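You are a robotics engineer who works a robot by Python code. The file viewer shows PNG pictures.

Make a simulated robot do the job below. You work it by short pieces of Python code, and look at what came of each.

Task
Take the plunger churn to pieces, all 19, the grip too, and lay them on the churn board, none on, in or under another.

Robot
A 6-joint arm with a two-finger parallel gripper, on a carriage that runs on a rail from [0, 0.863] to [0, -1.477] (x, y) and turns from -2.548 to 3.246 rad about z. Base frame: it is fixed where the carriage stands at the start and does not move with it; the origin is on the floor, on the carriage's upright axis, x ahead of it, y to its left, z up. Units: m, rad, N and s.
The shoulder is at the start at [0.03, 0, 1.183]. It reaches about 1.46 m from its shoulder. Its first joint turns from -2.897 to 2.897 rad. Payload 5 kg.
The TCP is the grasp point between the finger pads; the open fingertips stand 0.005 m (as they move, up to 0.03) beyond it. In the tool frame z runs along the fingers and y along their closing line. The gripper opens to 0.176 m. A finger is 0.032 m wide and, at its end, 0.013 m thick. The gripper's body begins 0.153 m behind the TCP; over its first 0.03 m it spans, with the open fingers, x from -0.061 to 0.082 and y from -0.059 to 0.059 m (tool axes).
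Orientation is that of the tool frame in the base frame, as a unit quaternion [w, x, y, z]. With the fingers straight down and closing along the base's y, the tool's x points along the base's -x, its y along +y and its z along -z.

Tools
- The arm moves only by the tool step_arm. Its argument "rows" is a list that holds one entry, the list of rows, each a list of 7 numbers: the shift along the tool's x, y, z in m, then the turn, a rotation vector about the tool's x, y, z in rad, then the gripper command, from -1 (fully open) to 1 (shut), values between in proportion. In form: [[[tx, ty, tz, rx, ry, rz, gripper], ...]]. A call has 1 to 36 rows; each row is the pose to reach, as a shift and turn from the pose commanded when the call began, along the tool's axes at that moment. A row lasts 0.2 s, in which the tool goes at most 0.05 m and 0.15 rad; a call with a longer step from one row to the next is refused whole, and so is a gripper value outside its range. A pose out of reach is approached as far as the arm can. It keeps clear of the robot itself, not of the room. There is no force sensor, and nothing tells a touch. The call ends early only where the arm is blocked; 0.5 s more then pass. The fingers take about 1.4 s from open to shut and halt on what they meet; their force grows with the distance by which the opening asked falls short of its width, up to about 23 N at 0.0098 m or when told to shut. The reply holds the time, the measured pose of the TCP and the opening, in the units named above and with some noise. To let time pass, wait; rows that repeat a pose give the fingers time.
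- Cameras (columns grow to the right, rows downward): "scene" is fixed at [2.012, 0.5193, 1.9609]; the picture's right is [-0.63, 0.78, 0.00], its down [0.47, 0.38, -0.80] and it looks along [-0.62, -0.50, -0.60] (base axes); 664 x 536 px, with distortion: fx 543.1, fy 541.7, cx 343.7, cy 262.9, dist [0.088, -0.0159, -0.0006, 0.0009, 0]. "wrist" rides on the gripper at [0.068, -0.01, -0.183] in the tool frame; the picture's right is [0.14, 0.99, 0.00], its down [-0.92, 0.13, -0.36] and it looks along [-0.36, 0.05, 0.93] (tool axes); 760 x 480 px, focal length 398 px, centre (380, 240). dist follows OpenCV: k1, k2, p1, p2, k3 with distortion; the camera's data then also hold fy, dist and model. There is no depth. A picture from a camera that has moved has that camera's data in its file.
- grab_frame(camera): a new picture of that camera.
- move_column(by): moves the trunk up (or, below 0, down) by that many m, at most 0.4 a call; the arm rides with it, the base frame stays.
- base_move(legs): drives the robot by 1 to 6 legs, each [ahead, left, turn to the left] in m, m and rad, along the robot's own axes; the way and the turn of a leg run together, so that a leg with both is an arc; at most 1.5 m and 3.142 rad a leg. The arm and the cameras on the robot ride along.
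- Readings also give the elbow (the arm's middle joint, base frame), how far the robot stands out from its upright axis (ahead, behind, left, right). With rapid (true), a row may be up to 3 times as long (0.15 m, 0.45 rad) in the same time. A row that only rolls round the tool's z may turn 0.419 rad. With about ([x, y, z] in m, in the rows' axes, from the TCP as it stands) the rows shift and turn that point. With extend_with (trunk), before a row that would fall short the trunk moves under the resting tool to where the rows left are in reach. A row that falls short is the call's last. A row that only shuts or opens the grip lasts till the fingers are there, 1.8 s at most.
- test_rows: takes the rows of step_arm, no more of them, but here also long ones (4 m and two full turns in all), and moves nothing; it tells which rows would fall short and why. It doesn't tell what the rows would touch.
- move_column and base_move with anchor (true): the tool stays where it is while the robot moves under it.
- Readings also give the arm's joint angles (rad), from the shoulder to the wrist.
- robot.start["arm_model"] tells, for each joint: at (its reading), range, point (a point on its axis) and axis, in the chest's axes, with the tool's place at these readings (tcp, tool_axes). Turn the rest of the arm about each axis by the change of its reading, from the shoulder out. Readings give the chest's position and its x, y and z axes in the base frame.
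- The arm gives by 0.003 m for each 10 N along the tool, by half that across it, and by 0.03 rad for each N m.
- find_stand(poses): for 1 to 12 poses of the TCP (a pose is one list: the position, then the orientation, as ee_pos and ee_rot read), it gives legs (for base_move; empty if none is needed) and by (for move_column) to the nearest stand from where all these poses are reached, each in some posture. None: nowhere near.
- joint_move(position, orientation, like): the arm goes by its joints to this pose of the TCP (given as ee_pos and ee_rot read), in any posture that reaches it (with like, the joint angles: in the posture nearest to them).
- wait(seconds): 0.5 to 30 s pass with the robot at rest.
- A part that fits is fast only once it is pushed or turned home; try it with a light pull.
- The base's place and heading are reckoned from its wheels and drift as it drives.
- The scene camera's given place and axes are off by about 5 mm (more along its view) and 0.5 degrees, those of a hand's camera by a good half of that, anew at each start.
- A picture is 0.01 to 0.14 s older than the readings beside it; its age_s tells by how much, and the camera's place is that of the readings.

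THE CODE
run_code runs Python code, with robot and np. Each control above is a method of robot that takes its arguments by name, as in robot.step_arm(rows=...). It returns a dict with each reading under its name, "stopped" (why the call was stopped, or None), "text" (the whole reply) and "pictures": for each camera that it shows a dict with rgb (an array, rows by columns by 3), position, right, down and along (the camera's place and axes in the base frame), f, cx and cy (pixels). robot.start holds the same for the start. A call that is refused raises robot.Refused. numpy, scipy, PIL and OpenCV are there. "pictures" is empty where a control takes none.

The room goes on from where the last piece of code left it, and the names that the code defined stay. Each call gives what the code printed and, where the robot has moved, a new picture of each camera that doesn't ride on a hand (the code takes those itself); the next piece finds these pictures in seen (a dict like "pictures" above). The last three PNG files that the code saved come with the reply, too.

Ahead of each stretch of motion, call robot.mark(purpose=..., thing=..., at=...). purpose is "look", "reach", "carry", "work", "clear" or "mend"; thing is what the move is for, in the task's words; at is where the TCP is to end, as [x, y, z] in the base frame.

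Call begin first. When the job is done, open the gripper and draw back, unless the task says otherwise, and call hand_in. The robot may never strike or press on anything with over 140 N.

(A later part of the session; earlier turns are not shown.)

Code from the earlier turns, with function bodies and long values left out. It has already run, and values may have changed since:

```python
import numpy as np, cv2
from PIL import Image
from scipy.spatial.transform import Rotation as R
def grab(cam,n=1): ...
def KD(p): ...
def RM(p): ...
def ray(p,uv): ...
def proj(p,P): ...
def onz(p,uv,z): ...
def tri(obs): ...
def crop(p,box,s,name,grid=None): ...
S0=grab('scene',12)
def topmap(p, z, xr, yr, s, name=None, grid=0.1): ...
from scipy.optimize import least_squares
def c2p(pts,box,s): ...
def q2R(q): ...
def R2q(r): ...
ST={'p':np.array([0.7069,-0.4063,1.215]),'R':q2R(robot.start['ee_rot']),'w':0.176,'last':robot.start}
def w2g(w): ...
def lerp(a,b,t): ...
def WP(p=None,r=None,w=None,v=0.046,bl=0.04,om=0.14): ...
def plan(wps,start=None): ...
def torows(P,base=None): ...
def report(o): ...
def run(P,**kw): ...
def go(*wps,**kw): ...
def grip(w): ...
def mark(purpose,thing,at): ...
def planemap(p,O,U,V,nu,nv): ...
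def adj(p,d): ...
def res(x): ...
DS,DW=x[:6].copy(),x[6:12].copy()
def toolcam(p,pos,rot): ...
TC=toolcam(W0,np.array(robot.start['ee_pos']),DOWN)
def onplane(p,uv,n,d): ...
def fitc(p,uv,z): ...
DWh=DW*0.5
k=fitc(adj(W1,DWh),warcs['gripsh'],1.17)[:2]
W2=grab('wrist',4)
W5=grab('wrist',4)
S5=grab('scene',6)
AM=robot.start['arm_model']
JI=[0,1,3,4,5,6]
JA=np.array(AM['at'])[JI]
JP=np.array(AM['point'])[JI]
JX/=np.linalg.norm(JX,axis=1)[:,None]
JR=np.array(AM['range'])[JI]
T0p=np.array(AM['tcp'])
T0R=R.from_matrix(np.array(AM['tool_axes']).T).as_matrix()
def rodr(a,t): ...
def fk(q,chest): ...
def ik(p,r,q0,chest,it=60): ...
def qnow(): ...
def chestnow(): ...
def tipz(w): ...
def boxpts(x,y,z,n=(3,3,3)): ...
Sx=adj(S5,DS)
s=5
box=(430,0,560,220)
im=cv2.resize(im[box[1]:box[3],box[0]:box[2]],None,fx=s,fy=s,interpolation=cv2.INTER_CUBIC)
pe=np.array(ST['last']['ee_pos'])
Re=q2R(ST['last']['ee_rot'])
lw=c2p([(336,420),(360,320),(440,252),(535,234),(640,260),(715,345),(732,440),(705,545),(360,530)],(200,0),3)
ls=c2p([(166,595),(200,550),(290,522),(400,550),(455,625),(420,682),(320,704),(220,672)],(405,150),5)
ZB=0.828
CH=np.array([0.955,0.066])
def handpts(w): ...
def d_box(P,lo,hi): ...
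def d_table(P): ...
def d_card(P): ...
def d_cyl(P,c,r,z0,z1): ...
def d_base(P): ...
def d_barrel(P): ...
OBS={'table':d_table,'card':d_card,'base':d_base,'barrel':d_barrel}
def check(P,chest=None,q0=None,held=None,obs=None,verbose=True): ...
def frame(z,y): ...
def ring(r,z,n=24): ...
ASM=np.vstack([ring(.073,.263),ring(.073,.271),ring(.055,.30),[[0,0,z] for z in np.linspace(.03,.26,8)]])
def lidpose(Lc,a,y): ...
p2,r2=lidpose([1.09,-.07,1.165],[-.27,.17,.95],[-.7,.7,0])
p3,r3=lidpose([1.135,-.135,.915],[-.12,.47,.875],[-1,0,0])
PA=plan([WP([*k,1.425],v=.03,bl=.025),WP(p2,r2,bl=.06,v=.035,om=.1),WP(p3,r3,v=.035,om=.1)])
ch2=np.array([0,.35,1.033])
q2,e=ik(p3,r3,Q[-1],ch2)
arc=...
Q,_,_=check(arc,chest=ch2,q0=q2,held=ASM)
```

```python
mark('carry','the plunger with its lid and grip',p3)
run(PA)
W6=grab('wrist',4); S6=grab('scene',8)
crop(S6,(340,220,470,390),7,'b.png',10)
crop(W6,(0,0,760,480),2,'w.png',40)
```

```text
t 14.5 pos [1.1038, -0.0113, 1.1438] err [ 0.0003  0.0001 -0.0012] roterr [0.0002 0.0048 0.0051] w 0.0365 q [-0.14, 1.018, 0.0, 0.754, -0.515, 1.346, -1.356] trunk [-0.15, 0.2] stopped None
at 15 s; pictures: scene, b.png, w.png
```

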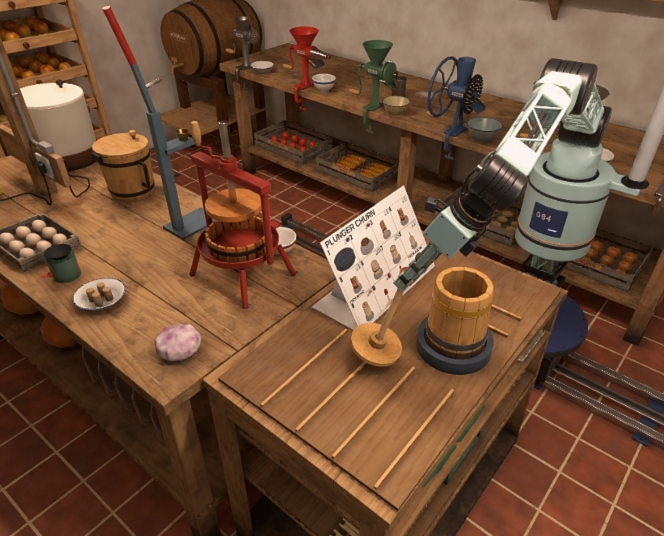

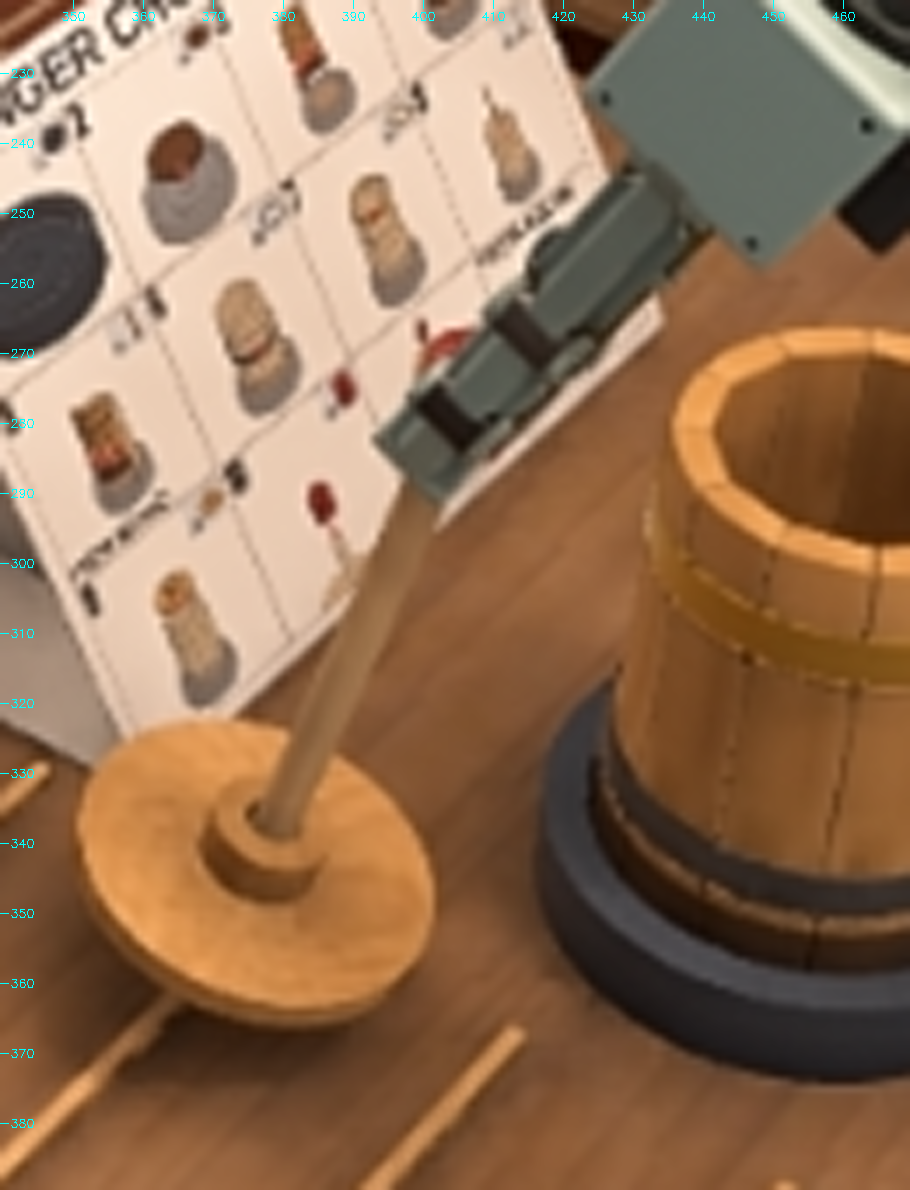

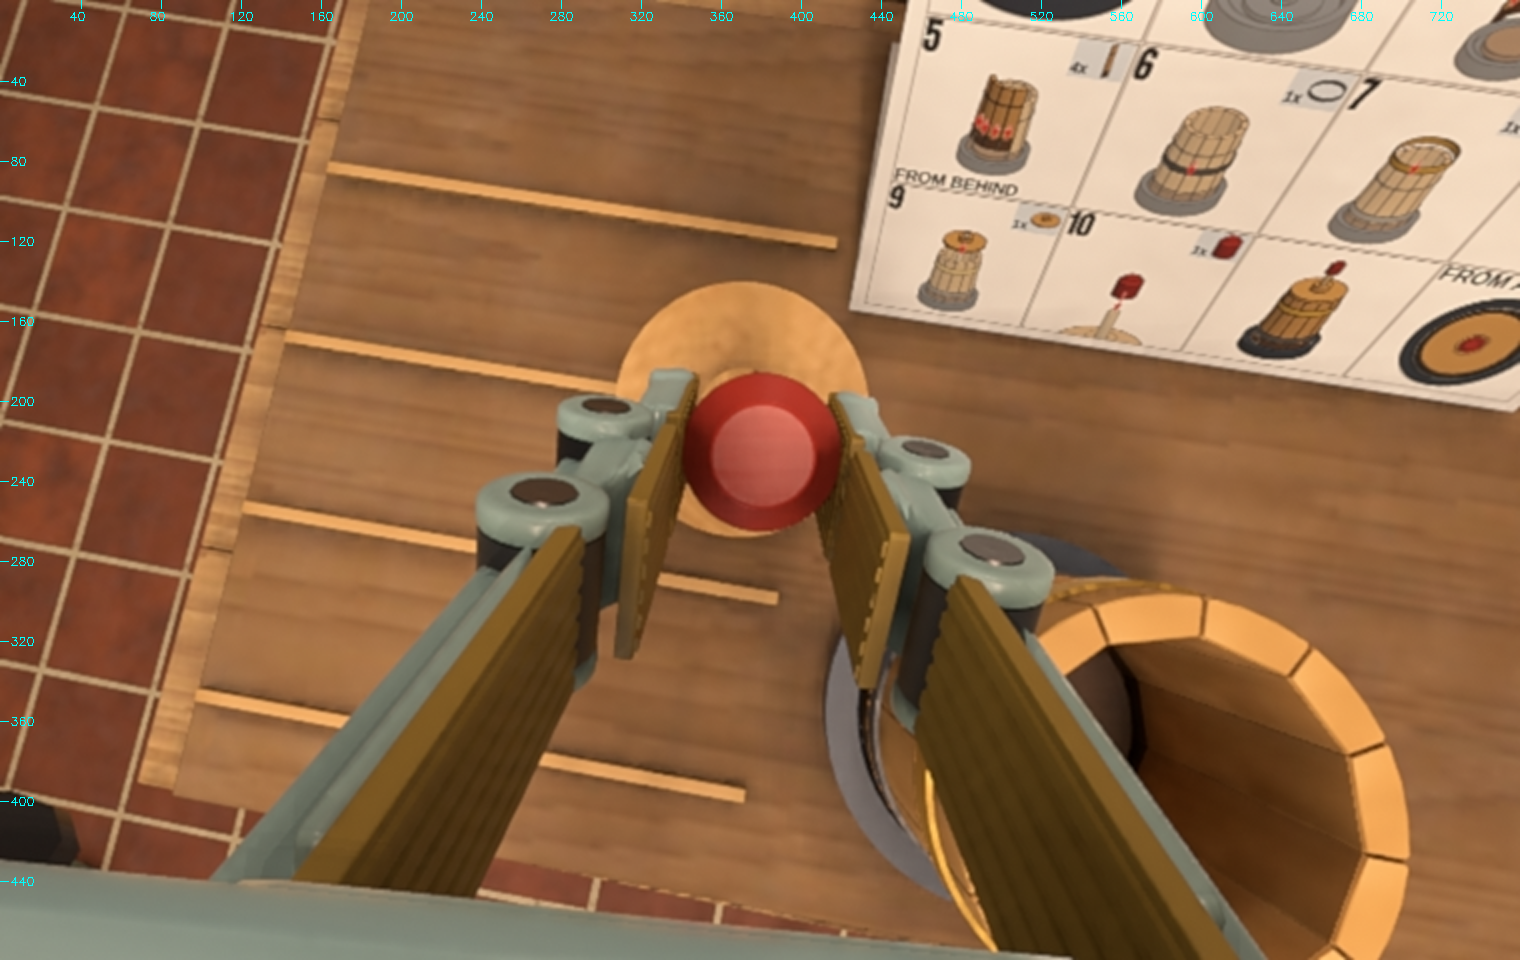

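```python
def circ_res(p,uv,c,n,r):
    P=onplane(p,uv,n,np.dot(n,c)); return np.linalg.norm(P-c,axis=1)-r
def nrm(a,b): v=np.array([a,b,1.]); return v/np.linalg.norm(v)
lS=c2p([(78,825),(100,765),(160,728),(215,719),(350,765),(415,835),(435,895),(405,970),(300,1012),(190,985),(110,915)],(340,220),7)
lW=c2p([(617,388),(640,330),(690,292),(745,281),(810,298),(852,342),(868,392),(745,537),(690,520)],(0,0),2)
S6a=adj(S6,DS);W6a=adj(W6,DWh)
o=least_squares(lambda x:np.r_[circ_res(S6a,lS,x[:3],nrm(*x[3:5]),.0728),circ_res(W6a,lW,x[:3],nrm(*x[3:5]),.0728)],[1.135,-.07,.9,-.1,.2],x_scale=[.001]*3+[.02]*2)
Lc=o.x[:3];print(Lc,nrm(*o.x[3:5]),np.abs(o.fun).max())
pe=np.array(ST['last']['ee_pos']);Re=q2R(ST['last']['ee_rot'])
piv=pe+Re.apply([0,0,.012]); a=piv-Lc; print('pivot',piv,'len',np.linalg.norm(a),'axis',a/np.linalg.norm(a),'in tool',Re.inv().apply(-a/np.linalg.norm(a)))
kW=c2p([(711,452),(728,416),(765,405),(800,420),(814,458),(795,495),(760,505),(725,488)],(0,0),2)
an=a/np.linalg.norm(a)
o=least_squares(lambda x:np.r_[circ_res(W6a,kW,x[:3],an,.012)],piv+an*.02);print('knob top (tool)',Re.inv().apply(o.x-pe))
crop(W6,(500,280,720,480),6,'a.png',10)
crop(S6,(425,255,505,320),12,'b.png',5)
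```

```text
[ 1.1337 -0.0769  0.8883] [-0.1044  0.2219  0.9695] 0.0026180778288109746
pivot [ 1.1052 -0.0169  1.1333] len 0.25381345169717556 axis [-0.1122  0.2362  0.9652] in tool [-0.2478  0.0006  0.9688]
knob top (tool) [ 0.0057 -0.0001 -0.0059]
at 15 s; pictures: a.png, b.png
```

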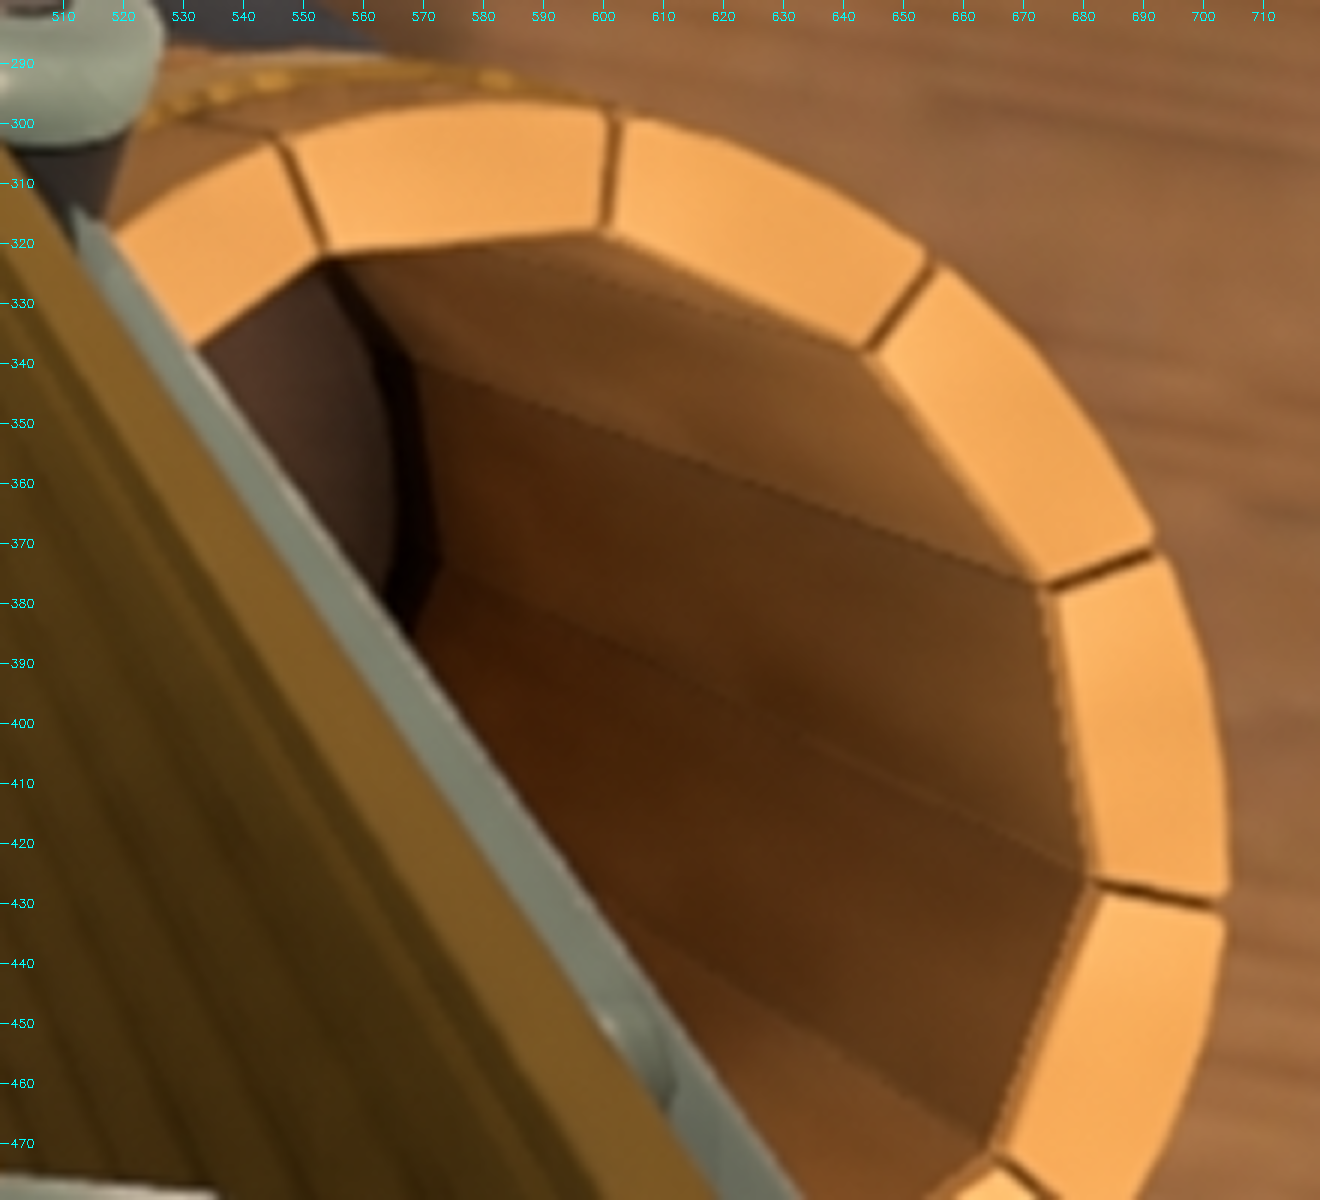

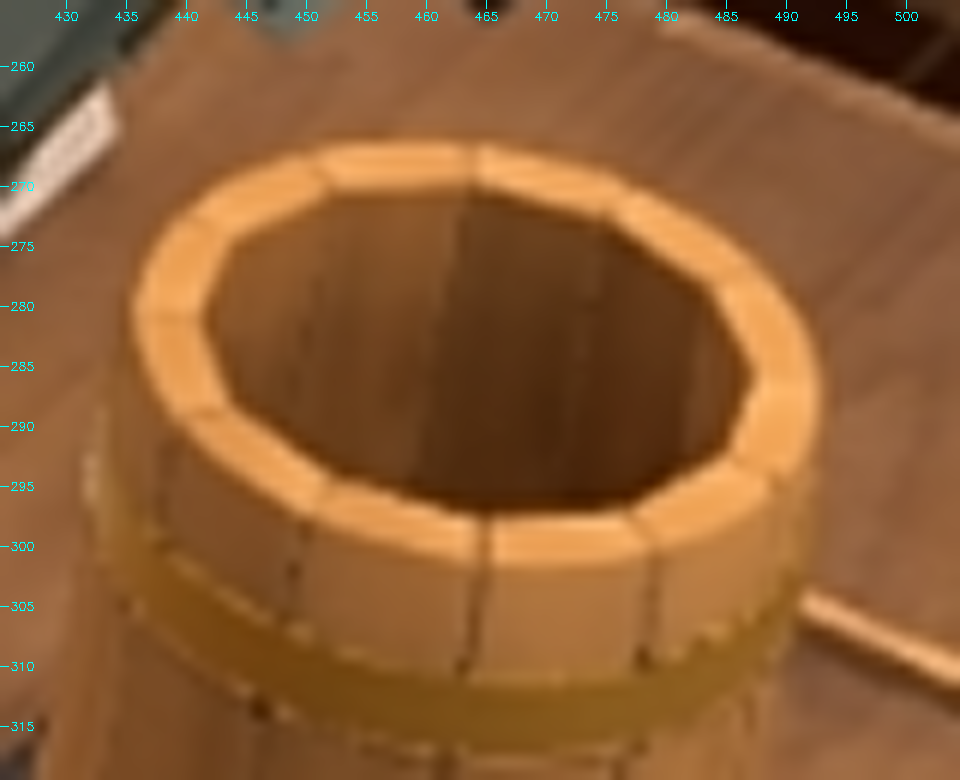

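```python
def hinge(tau,rho,sig,xL=1.18,yH=-.18,dz=0,dy=0):
    t,r_,s=np.radians([tau,rho,sig])
    a=np.array([-np.sin(r_)*np.cos(t),np.sin(t),np.cos(r_)*np.cos(t)]); ct=a[2]; st=np.sqrt(1-ct*ct)
    z=ZB+max(.038*ct+.05*st,.008*ct+.073*st)
    y=yH+(.038*np.sin(t)-.05*np.cos(t) if tau<52 else .0363+.008*np.sin(t)-.073*np.cos(t))
    K=np.array([xL,y+dy,z+dz])+.251*a
    r=frame([np.sin(r_)*np.cos(s),-np.sin(s),-np.cos(r_)*np.cos(s)],[-np.cos(r_),0,-np.sin(r_)])
    return K-r.apply([0,0,.013]),r
PB=plan([WP(ST['p']+[.012,-.02,.012],bl=.02,v=.03),WP(*hinge(14,11,28,dz=.022,dy=.008),v=.03,bl=.012),WP(*hinge(14,11,28,dz=-.002,dy=.008),v=.01,bl=.003),
         WP(*hinge(20,11.5,30,dz=-.003,dy=.004),v=.015,bl=.01),WP(*hinge(27,12,30,dz=-.002),v=.02,bl=.01),WP(*hinge(35,14,30,dz=-.001),v=.02)])
Q,_,_=check(PB)
check([(*hinge(t,np.interp(t,[35,90],[14,26]),30,dy=(.06 if t>93 else 0)),0) for t in (45,55,65,75,85,92,93.5)],q0=Q[-1])
def lidfit(S,W,x0):
    pass
mark('work','the grip',PB[-1][0])
run(PB)
W7=grab('wrist',4); S7=grab('scene',8)
crop(S7,(290,240,440,400),7,'b.png',10)
crop(W7,(0,0,760,480),2,'w.png',40)
```

```text
rows 13 ikerr 0.0000 min elbow 0.71 limit margin [2.72 1.03 0.68 2.25 0.65 1.62] max dq [0.03 0.01 0.03 0.02 0.04 0.04] min|q5| 1.14 qend [-0.11  1.01  0.89 -0.61  1.14 -1.16]
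  close: {}
rows 7 ikerr 0.0000 min elbow 0.70 limit margin [2.53 0.76 0.67 2.06 0.87 1.85] max dq [0.05 0.06 0.13 0.04 0.08 0.1 ] min|q5| 0.96 qend [-0.33  1.3   0.7  -0.76  1.04 -0.75]
  close: {'fing-table': (0.033, 6), 'body-barrel': (0.034, 3)}
t 17.8 pos [1.1274, -0.0467, 1.1053] err [-0.0001  0.002   0.0073] roterr [-0.0121  0.0029 -0.0043] w 0.0365 q [-0.12, 1.019, 0.0, 0.869, -0.62, 1.166, -1.157] trunk [-0.15, 0.2] stopped None
at 18 s; pictures: scene, b.png, w.png
```

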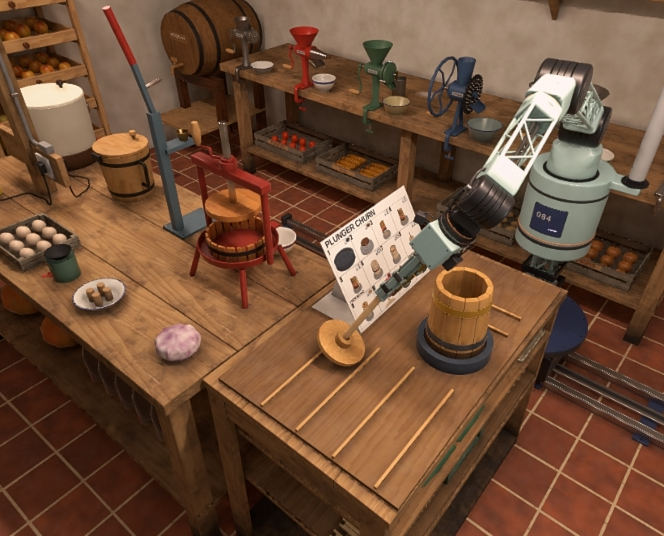

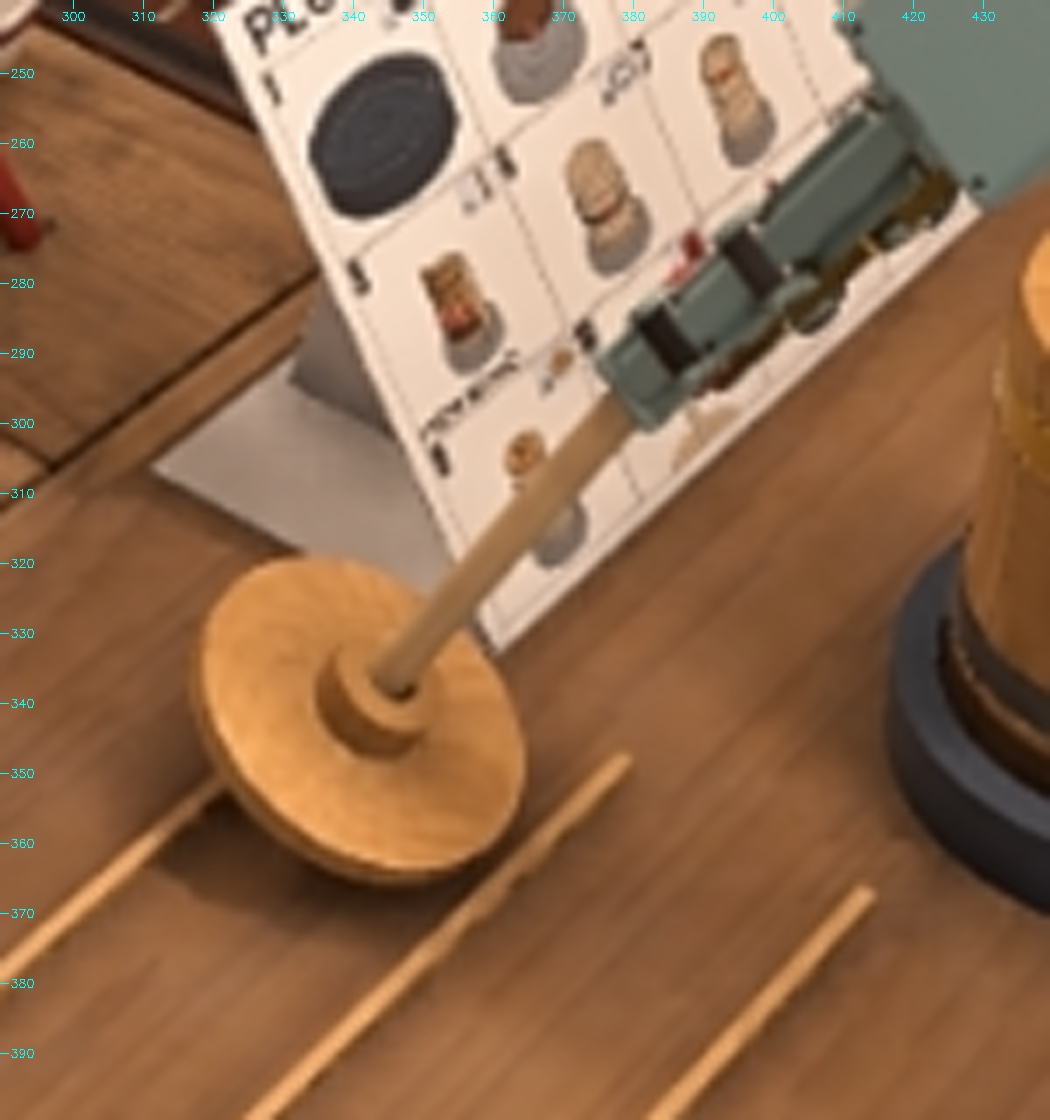

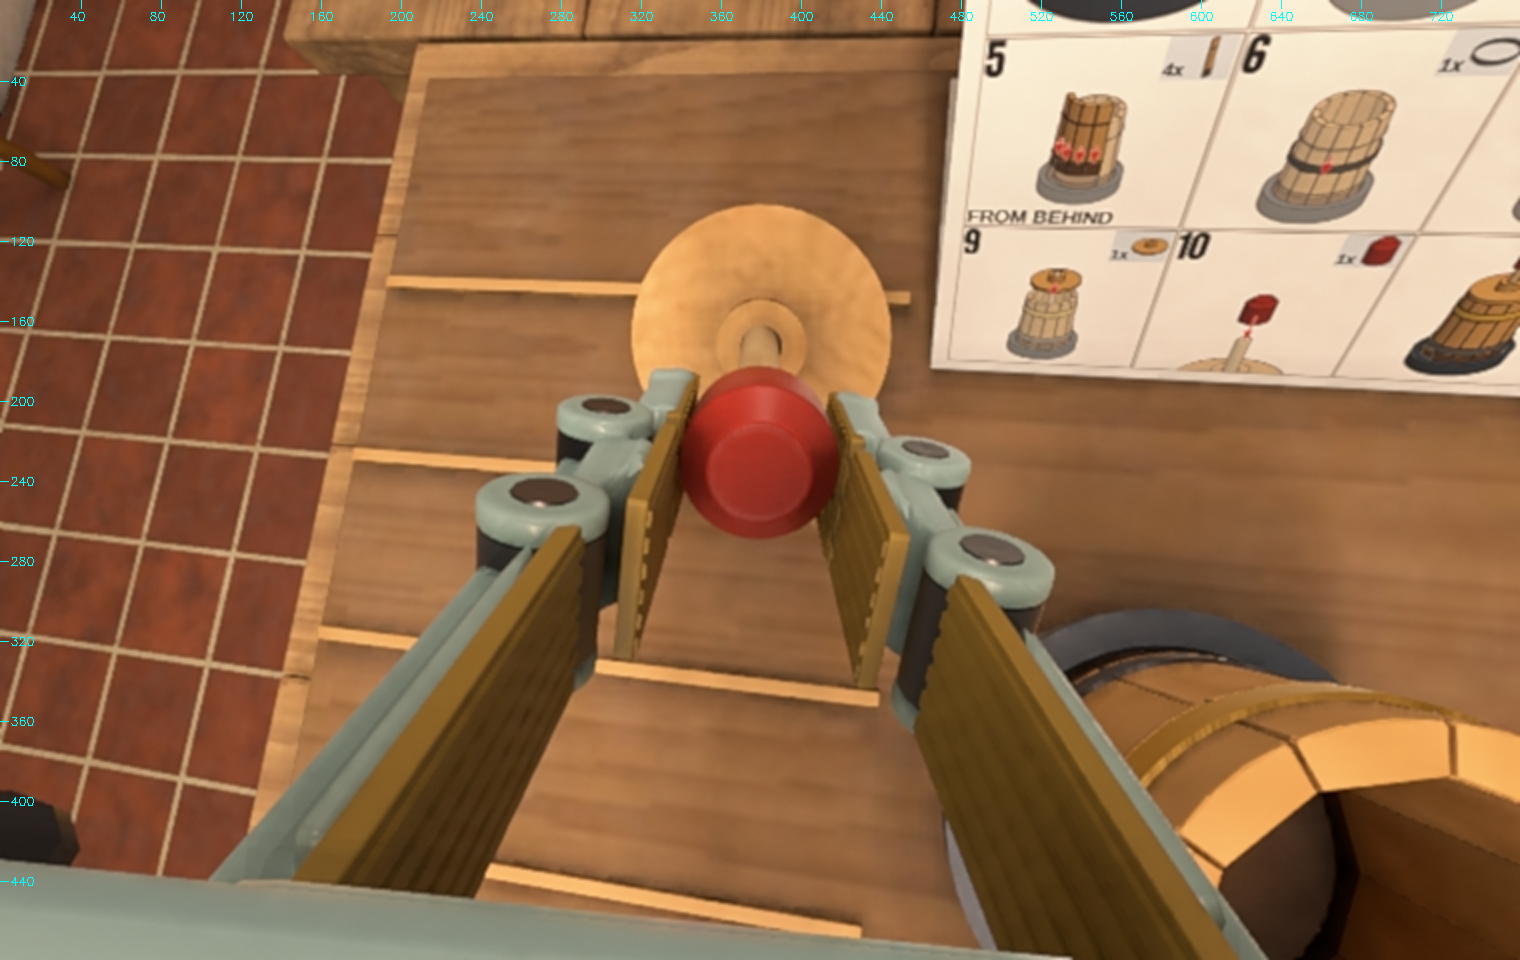

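```python
def lidfit(obs,x0):
    def f(x):
        n=R.from_rotvec([x[3],x[4],0]).apply([0,0,1]); return np.concatenate([circ_res(p,uv,x[:3],n,.0728) for p,uv in obs])
    o=least_squares(f,x0,x_scale=[.001]*3+[.02]*2); x=o.x
    return x[:3],R.from_rotvec([x[3],x[4],0]).apply([0,0,1]),np.abs(o.fun).max()
def pose(): return np.array(ST['last']['ee_pos']),q2R(ST['last']['ee_rot'])
lS=c2p([(201,670),(222,600),(270,563),(320,556),(385,577),(490,660),(526,765),(500,835),(405,871),(300,840),(225,760)],(290,240),7)
lW=c2p([(631,335),(650,268),(700,220),(765,204),(830,224),(875,270),(892,335),(880,392),(643,388)],(0,0),2)
Lc,n,e=lidfit([(adj(S7,DS),lS),(adj(W7,DWh),lW)],[1.18,-.19,.89,-.6,-.2]); print(Lc,n,e)
pe,Re=pose(); K=pe+Re.apply([0,0,.013]); a=K-Lc; print(K,np.linalg.norm(a),a/np.linalg.norm(a))
kW=c2p([(706,470),(722,436),(760,421),(797,436),(812,474),(793,513),(757,524),(720,507)],(0,0),2)
an=a/np.linalg.norm(a); W7a=adj(W7,DWh)
o=least_squares(lambda x:np.r_[circ_res(W7a,kW,x[:3],an,.012)],K+an*.02);print('knob top (tool)',Re.inv().apply(o.x-pe))
print('slat1',onz(W7a,c2p([(388,281),(909,298)],(0,0),2),.834),'slat2',onz(W7a,c2p([(354,455),(550,467)],(0,0),2),.834),'slat3',onz(W7a,c2p([(320,633),(878,700)],(0,0),2),.834))
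print('slat2 W6',onz(W6a,c2p([(286,336),(610,386)],(0,0),2),.834))
```

```text
[ 1.1795 -0.1618  0.8739] [-0.1813  0.4264  0.8862] 0.0022276809679461496
[ 1.1301 -0.0533  1.0944] 0.25073290593581615 [-0.1972  0.4327  0.8797]
knob top (tool) [ 0.0042 -0.0004 -0.0149]
slat1 [[ 1.4525 -0.2072  0.834 ]
 [ 1.1013 -0.2106  0.834 ]] slat2 [[ 1.4507 -0.0851  0.834 ]
 [ 1.3128 -0.0885  0.834 ]] slat3 [[1.4485 0.0304 0.834 ]
 [1.0984 0.0255 0.834 ]]
slat2 W6 [[ 1.448  -0.0847  0.834 ]
 [ 1.2277 -0.0894  0.834 ]]
at 18 s; pictures: none, as the robot has not moved
```

```python
def hinge(tau,rho,sig,xL=1.18,yH=-.1334,dz=0,dy=0):
    t,r_,s=np.radians([tau,rho,sig])
    a=np.array([-np.sin(r_)*np.cos(t),np.sin(t),np.cos(r_)*np.cos(t)]); ct=a[2]; st=np.sqrt(1-ct*ct)
    z=ZB+max(.028*ct+.045*st,.008*ct+.073*st)
    y=yH+(.028*np.sin(t)-.045*np.cos(t) if tau<35.5 else .0344+.008*np.sin(t)-.073*np.cos(t))
    K=np.array([xL,y+dy,z+dz])+.254*a
    r=frame([np.sin(r_)*np.cos(s),-np.sin(s),-np.cos(r_)*np.cos(s)],[-np.cos(r_),0,-np.sin(r_)])
    return K-r.apply([0,0,.0095]),r
print(hinge(25.5,13,30)[0],pose()[0])
PC=plan([WP(*hinge(t,rh,sg,dy=dy),v=.035,bl=.02) for t,rh,sg,dy in [(28,14,30,0),(36,15,31,0),(46,16,32,-.001),(56,17,33,-.003),(66,19,34,-.008),(76,21,35,-.016),(85,23,35,-.02),(92,24,35,-.018)]])
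Q,_,_=check(PC)
mark('work','the grip',PC[-1][0])
run(PC)
W8=grab('wrist',4); S8=grab('scene',8)
crop(S8,(310,290,470,440),7,'b.png',10)
crop(W8,(0,0,760,480),2,'w.png',40)
```

```text
[ 1.1266 -0.0479  1.1054] [ 1.1274 -0.0467  1.1053]
rows 10 ikerr 0.0000 min elbow 0.62 limit margin [2.54 0.72 0.58 2.07 0.83 1.84] max dq [0.03 0.06 0.06 0.03 0.02 0.05] min|q5| 1.14 qend [-0.32  1.34  0.62 -0.79  1.15 -0.79]
  close: {'fing-table': (0.036, 9)}
t 20.2 pos [1.1805, 0.1545, 0.8993] err [ 0.0001  0.0017 -0.0004] roterr [-0.0113 -0.0064 -0.0058] w 0.0365 q [-0.323, 1.349, 0.0, 0.611, -0.805, 1.155, -0.78] trunk [-0.15, 0.2] stopped None
at 20 s; pictures: scene, b.png, w.png
```

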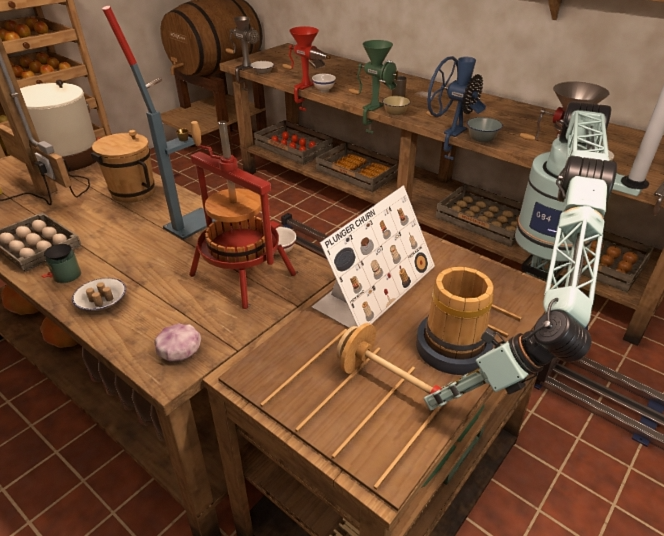

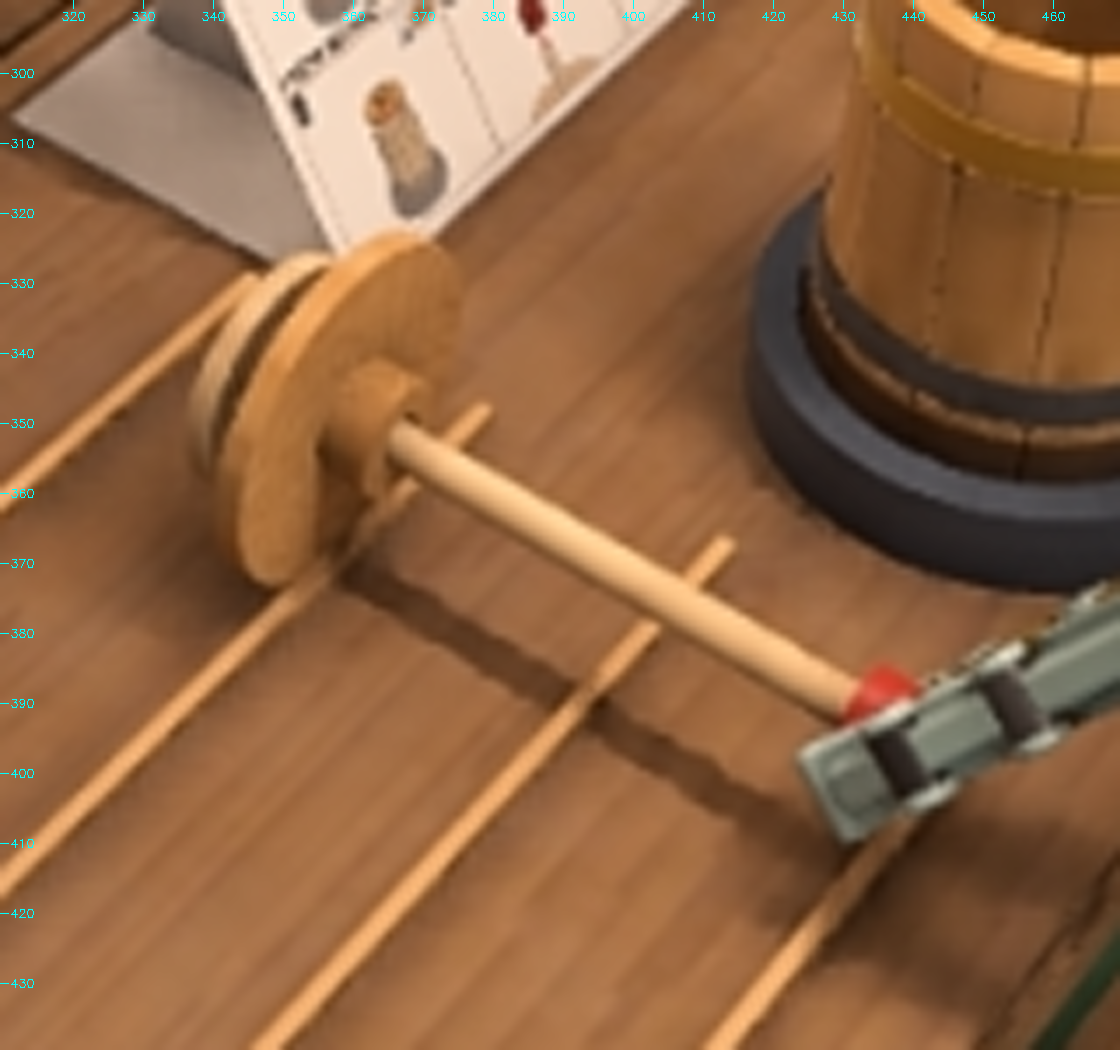

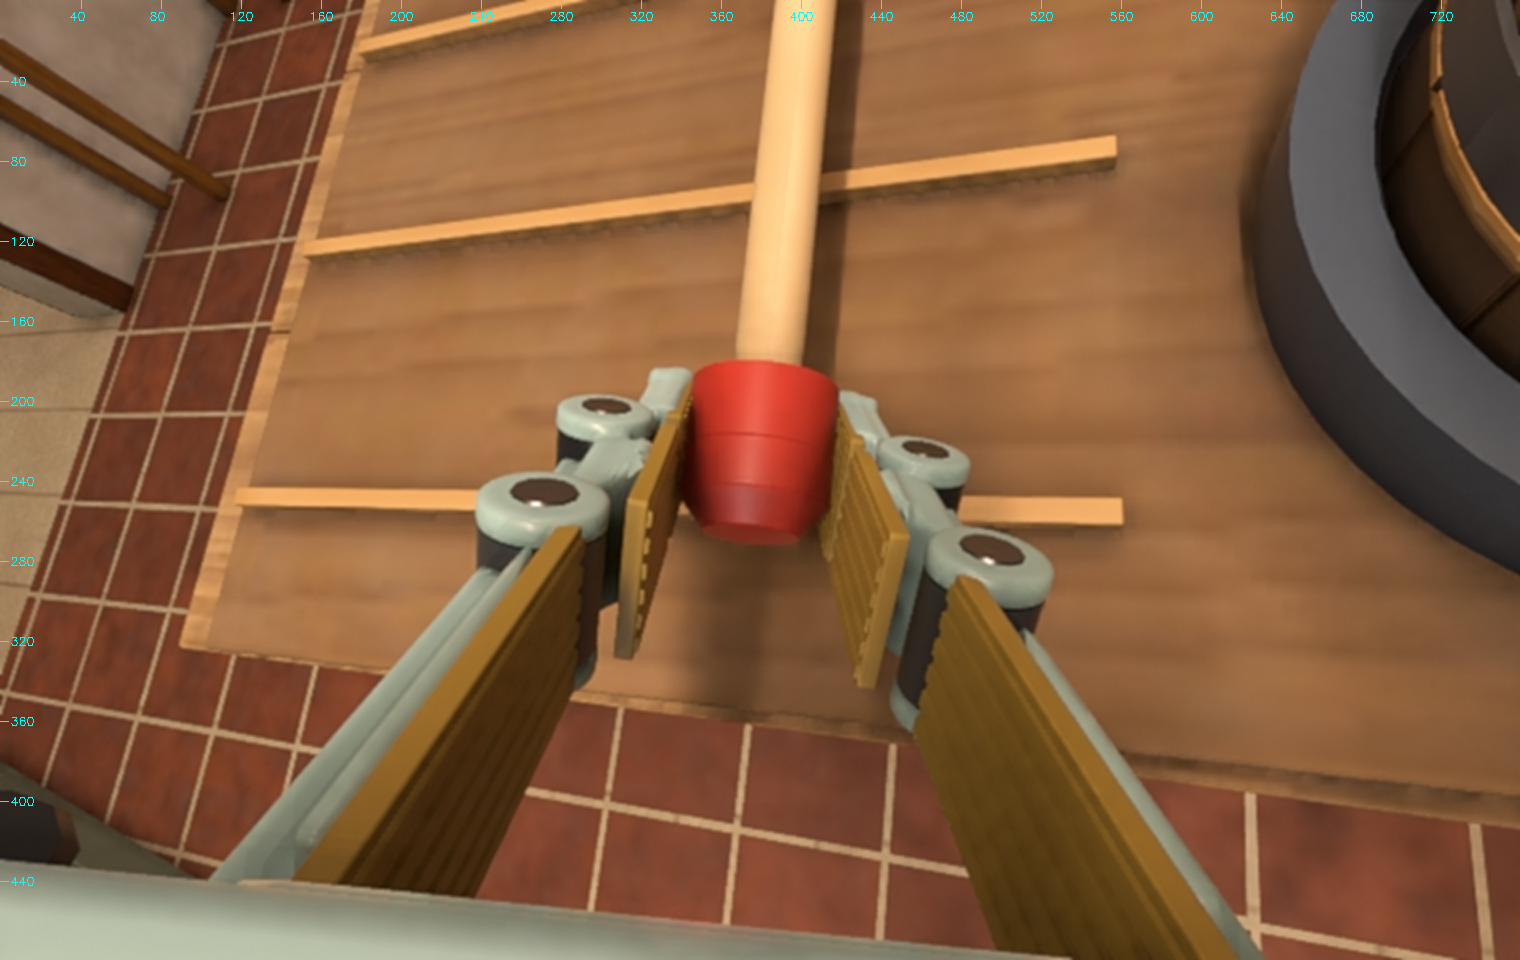

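```python
lS=c2p([(238,520),(255,430),(300,335),(360,265),(415,239),(450,258),(461,310),(440,385),(310,560),(270,584),(245,562)],(310,290),7)
S8a=adj(S8,DS)
def f(x):
    n=np.array([x[2],1,x[3]]);n/=np.linalg.norm(n)
    return np.r_[circ_res(S8a,lS,np.array([x[0],x[1],ZB+.073]),n,.0728)]
o=least_squares(f,[1.18,-.108,0,0],x_scale=[.001,.001,.02,.02]);print(o.x,np.abs(o.fun).max())
print('slat2 scene',onz(S8a,c2p([(486,408),(5,885),(300,590)],(310,290),7),.834))
W8a=adj(W8,DWh)
print('slat3',onz(W8a,c2p([(1116,137),(1116,157),(305,243),(305,254)],(0,0),2),.834),'slat4',onz(W8a,c2p([(1122,498),(1122,524),(236,489),(236,502)],(0,0),2),.834))
def knobline(W):
    pe,Re=pose(); Wa=adj(W,DWh)
    return onplane(Wa,c2p([(768,360),(762,434),(757,483)],(0,0),2),Re.apply([0,1,0]),0) 
crop(W8,(330,120,440,290),6,'a.png',10)
```

```text
[ 1.1875 -0.0914 -0.0306 -0.0012] 0.003003828428715369
slat2 scene [[ 1.1015 -0.0869  0.834 ]
 [ 1.3981 -0.0813  0.834 ]
 [ 1.2248 -0.0851  0.834 ]]
slat3 [[1.0974 0.0218 0.834 ]
 [1.0974 0.0293 0.834 ]
 [1.4522 0.0248 0.834 ]
 [1.4501 0.031  0.834 ]] slat4 [[1.0958 0.1419 0.834 ]
 [1.0958 0.1494 0.834 ]
 [1.451  0.1468 0.834 ]
 [1.4487 0.1527 0.834 ]]
at 20 s; pictures: a.png
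```

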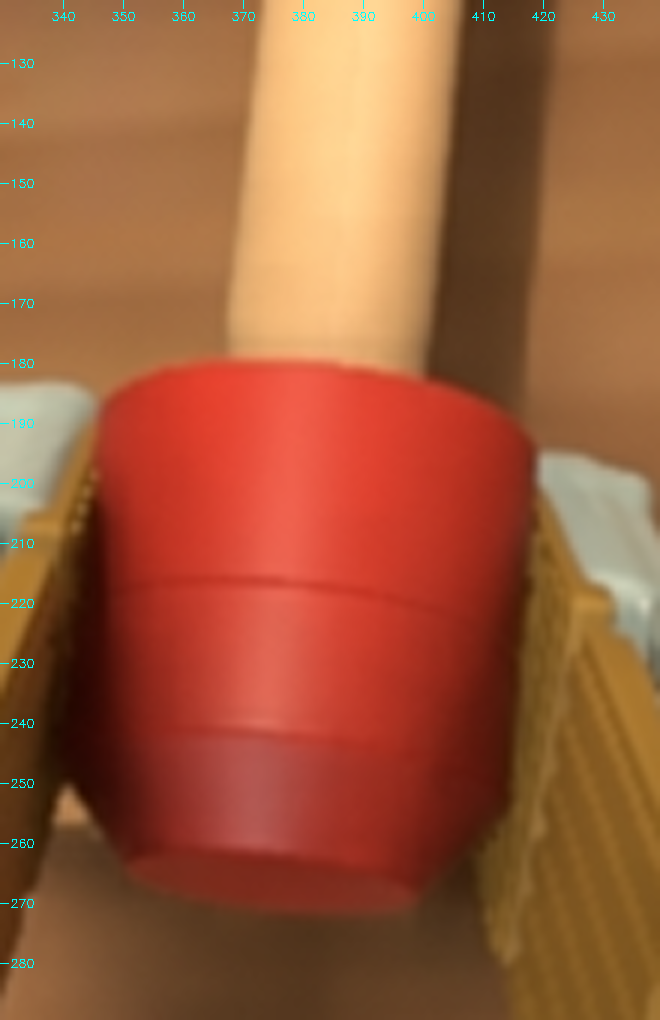

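```python
S8=grab('scene',20);S8a=adj(S8,DS)
box=(332,318,392,382);s=16
im=cv2.resize(S8['rgb'][box[1]:box[3],box[0]:box[2]],None,fx=s,fy=s,interpolation=cv2.INTER_CUBIC)
im=np.clip((im/255.)**.8*290,0,255).astype(np.uint8); Image.fromarray(im).save('a.png')
def plane_of(p,a,b):
    d=ray(p,[a,b]);n=np.cross(d[0],d[1]);n/=np.linalg.norm(n);return n,n@p['position']
n1,d1=plane_of(S8a,*c2p([(430,452),(830,692)],(310,290),7))
n2,d2=plane_of(W8a,*c2p([(805.5,0),(769,355)],(0,0),2))
for y in(-.09,0,.125): print(np.linalg.solve(np.array([n1,n2,[0,1,0]]),[d1,d2,y]))
pe,Re=pose();print(pe+Re.apply([0,0,.0095]))
```

```text
[ 1.1853 -0.09    0.8989]
[1.1844 0.     0.8975]
[1.1832 0.125  0.8956]
[1.1837 0.149  0.8923]
at 20 s; pictures: a.png
```

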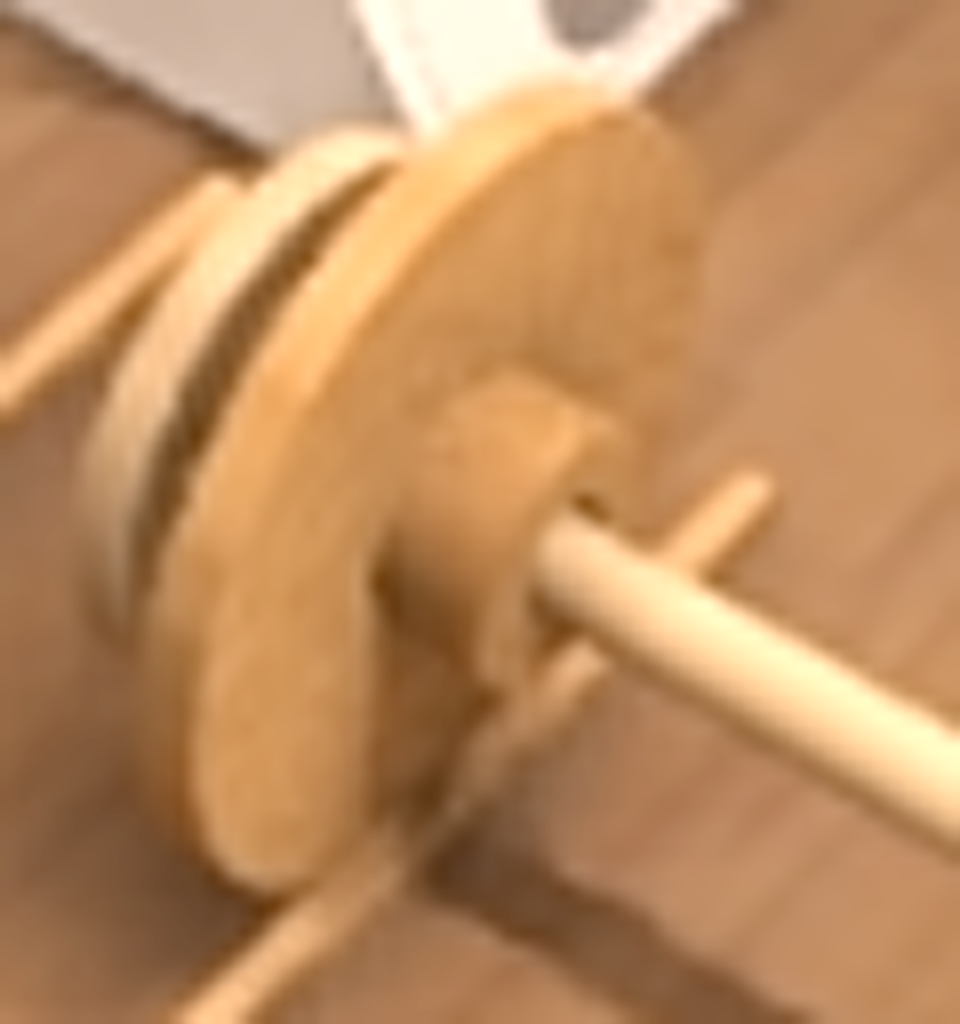

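```python
p0=ST['p'].copy()
mark('work','the grip',p0+[0,.022,0])
go(WP(p0+[0,.022,-.0005],v=.005))
W9=grab('wrist',4); S9=grab('scene',8)
crop(S9,(310,290,470,440),7,'b.png',10)
crop(W9,(330,120,440,290),6,'a.png',10)
```

```text
t 21.9 pos [1.1809, 0.1762, 0.8978] err [ 0.0005  0.0014 -0.0014] roterr [-0.0008 -0.0018 -0.0035] w 0.0365 q [-0.339, 1.37, 0.0, 0.555, -0.784, 1.187, -0.798] trunk [-0.15, 0.2] stopped None
at 22 s; pictures: scene, b.png, a.png
```

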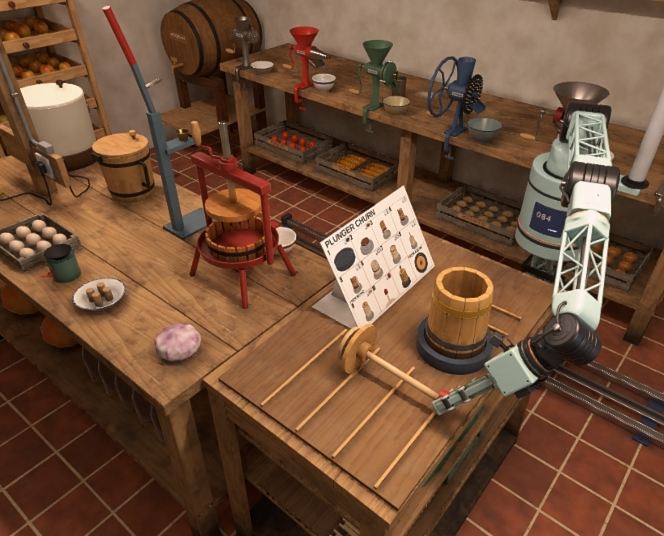

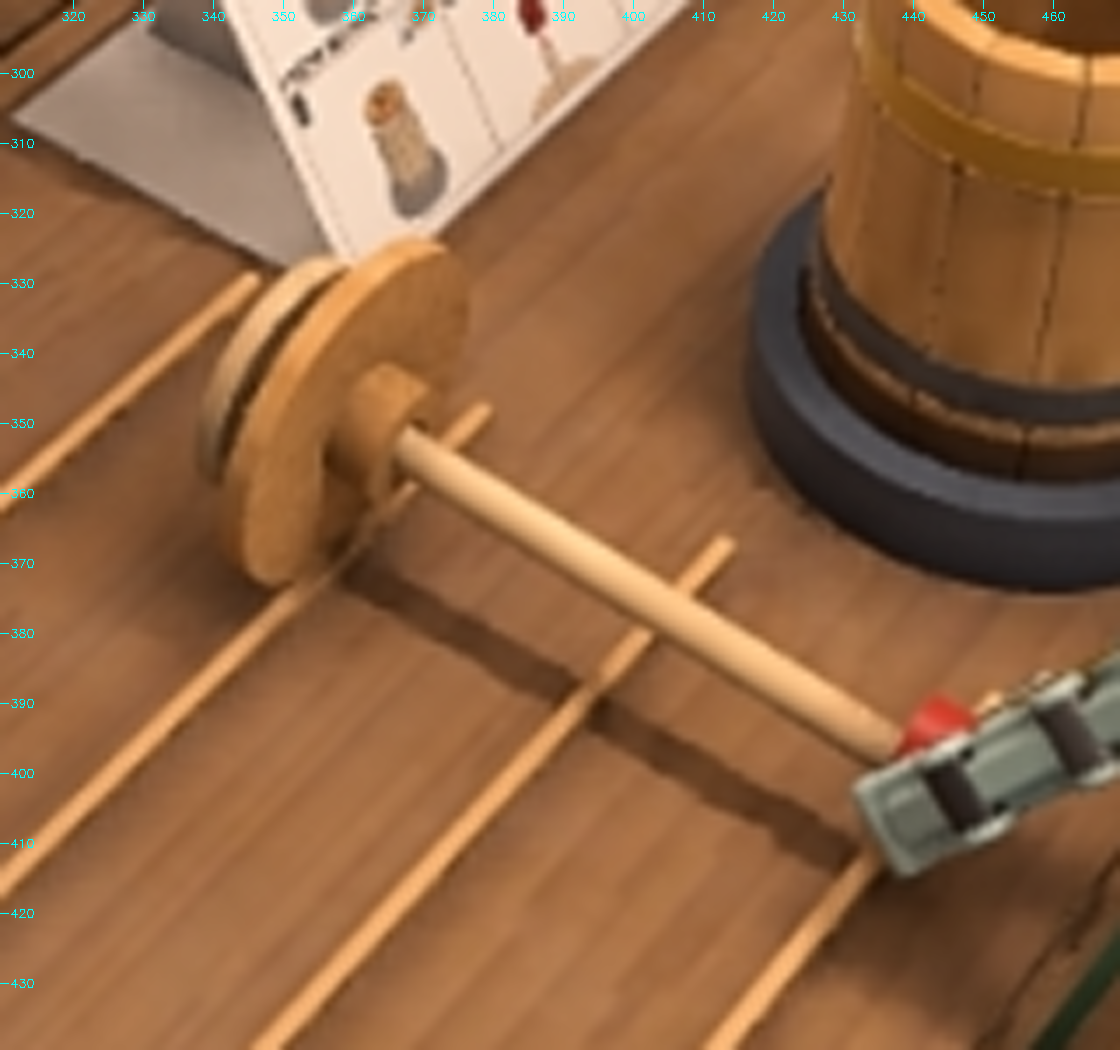

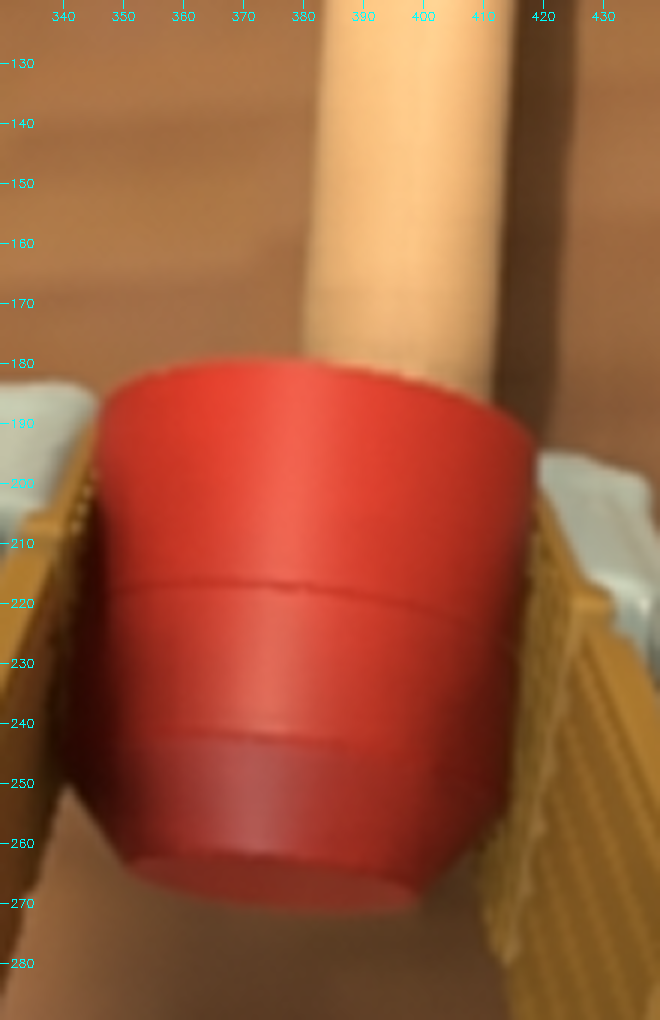

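```python
TCa=adj(TC,DWh)
b=(330,120)
kb=c2p([(100,412),(170,371),(280,358),(400,380),(490,412),(535,450)],b,6);ks=c2p([(135,742),(260,733),(400,748)],b,6);kt=c2p([(125,866),(260,851),(420,900),(300,915)],b,6)
def raycirc(p,uv,c,n,r):
    u=np.cross(n,[.3,.9,.1]);u/=np.linalg.norm(u);v=np.cross(n,u);a=np.linspace(0,2*np.pi,1500)
    U=proj(p,c+r*(np.outer(np.cos(a),u)+np.outer(np.sin(a),v)))
    return np.linalg.norm(U[None]-np.array(uv)[:,None],axis=2).min(1)
def f(x):
    n=np.array([np.sin(x[2]),0,np.cos(x[2])]);c=np.array([x[0],x[3],x[1]])
    return np.r_[raycirc(TCa,kb,c,n,.019),raycirc(TCa,ks,c-n*x[4],n,.019),raycirc(TCa,kt,c-n*x[5],n,.012)]
o=least_squares(f,[.014,.018,1.0,0,.029,.039],x_scale=[.001,.001,.03,.001,.001,.001],diff_step=None,method='trf',jac='3-point');print(o.x,np.degrees(o.x[2]),np.abs(o.fun).max())
KN=o.x.copy()
p0=ST['p'].copy()
PD=plan([WP(p0+[0,.003,-.027],v=.008,bl=.003),WP(p0+[0,.016,-.027],v=.005,bl=.006),WP(p0+[-.01,.04,.02],v=.03)])
check(PD)
mark('work','the grip',PD[-1][0])
run(PD)
W10=grab('wrist',4); S10=grab('scene',8)
crop(S10,(310,290,470,440),7,'b.png',10)
crop(W10,(0,0,760,480),2,'w.png',40)
```

```text
[0.0151 0.0149 0.9239 0.0007 0.03   0.0371] 52.93339282067579 1.5909567562108513
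rows 8 ikerr 0.0000 min elbow 0.50 limit margin [2.49 0.65 0.46 2.08 0.77 2.19] max dq [0.01 0.03 0.02 0.01 0.02 0.01] min|q5| 1.18 qend [-0.38  1.37  0.52 -0.77  1.24 -0.81]
  close: {'fing-table': (0.009, 4)}
t 24.1 pos [1.1723, 0.2141, 0.9167] err [ 0.0019 -0.0007 -0.0025] roterr [ 0.0004 -0.0032 -0.0028] w 0.0365 q [-0.375, 1.375, 0.0, 0.501, -0.764, 1.246, -0.81] trunk [-0.15, 0.2] stopped None
at 24 s; pictures: scene, b.png, w.png
```

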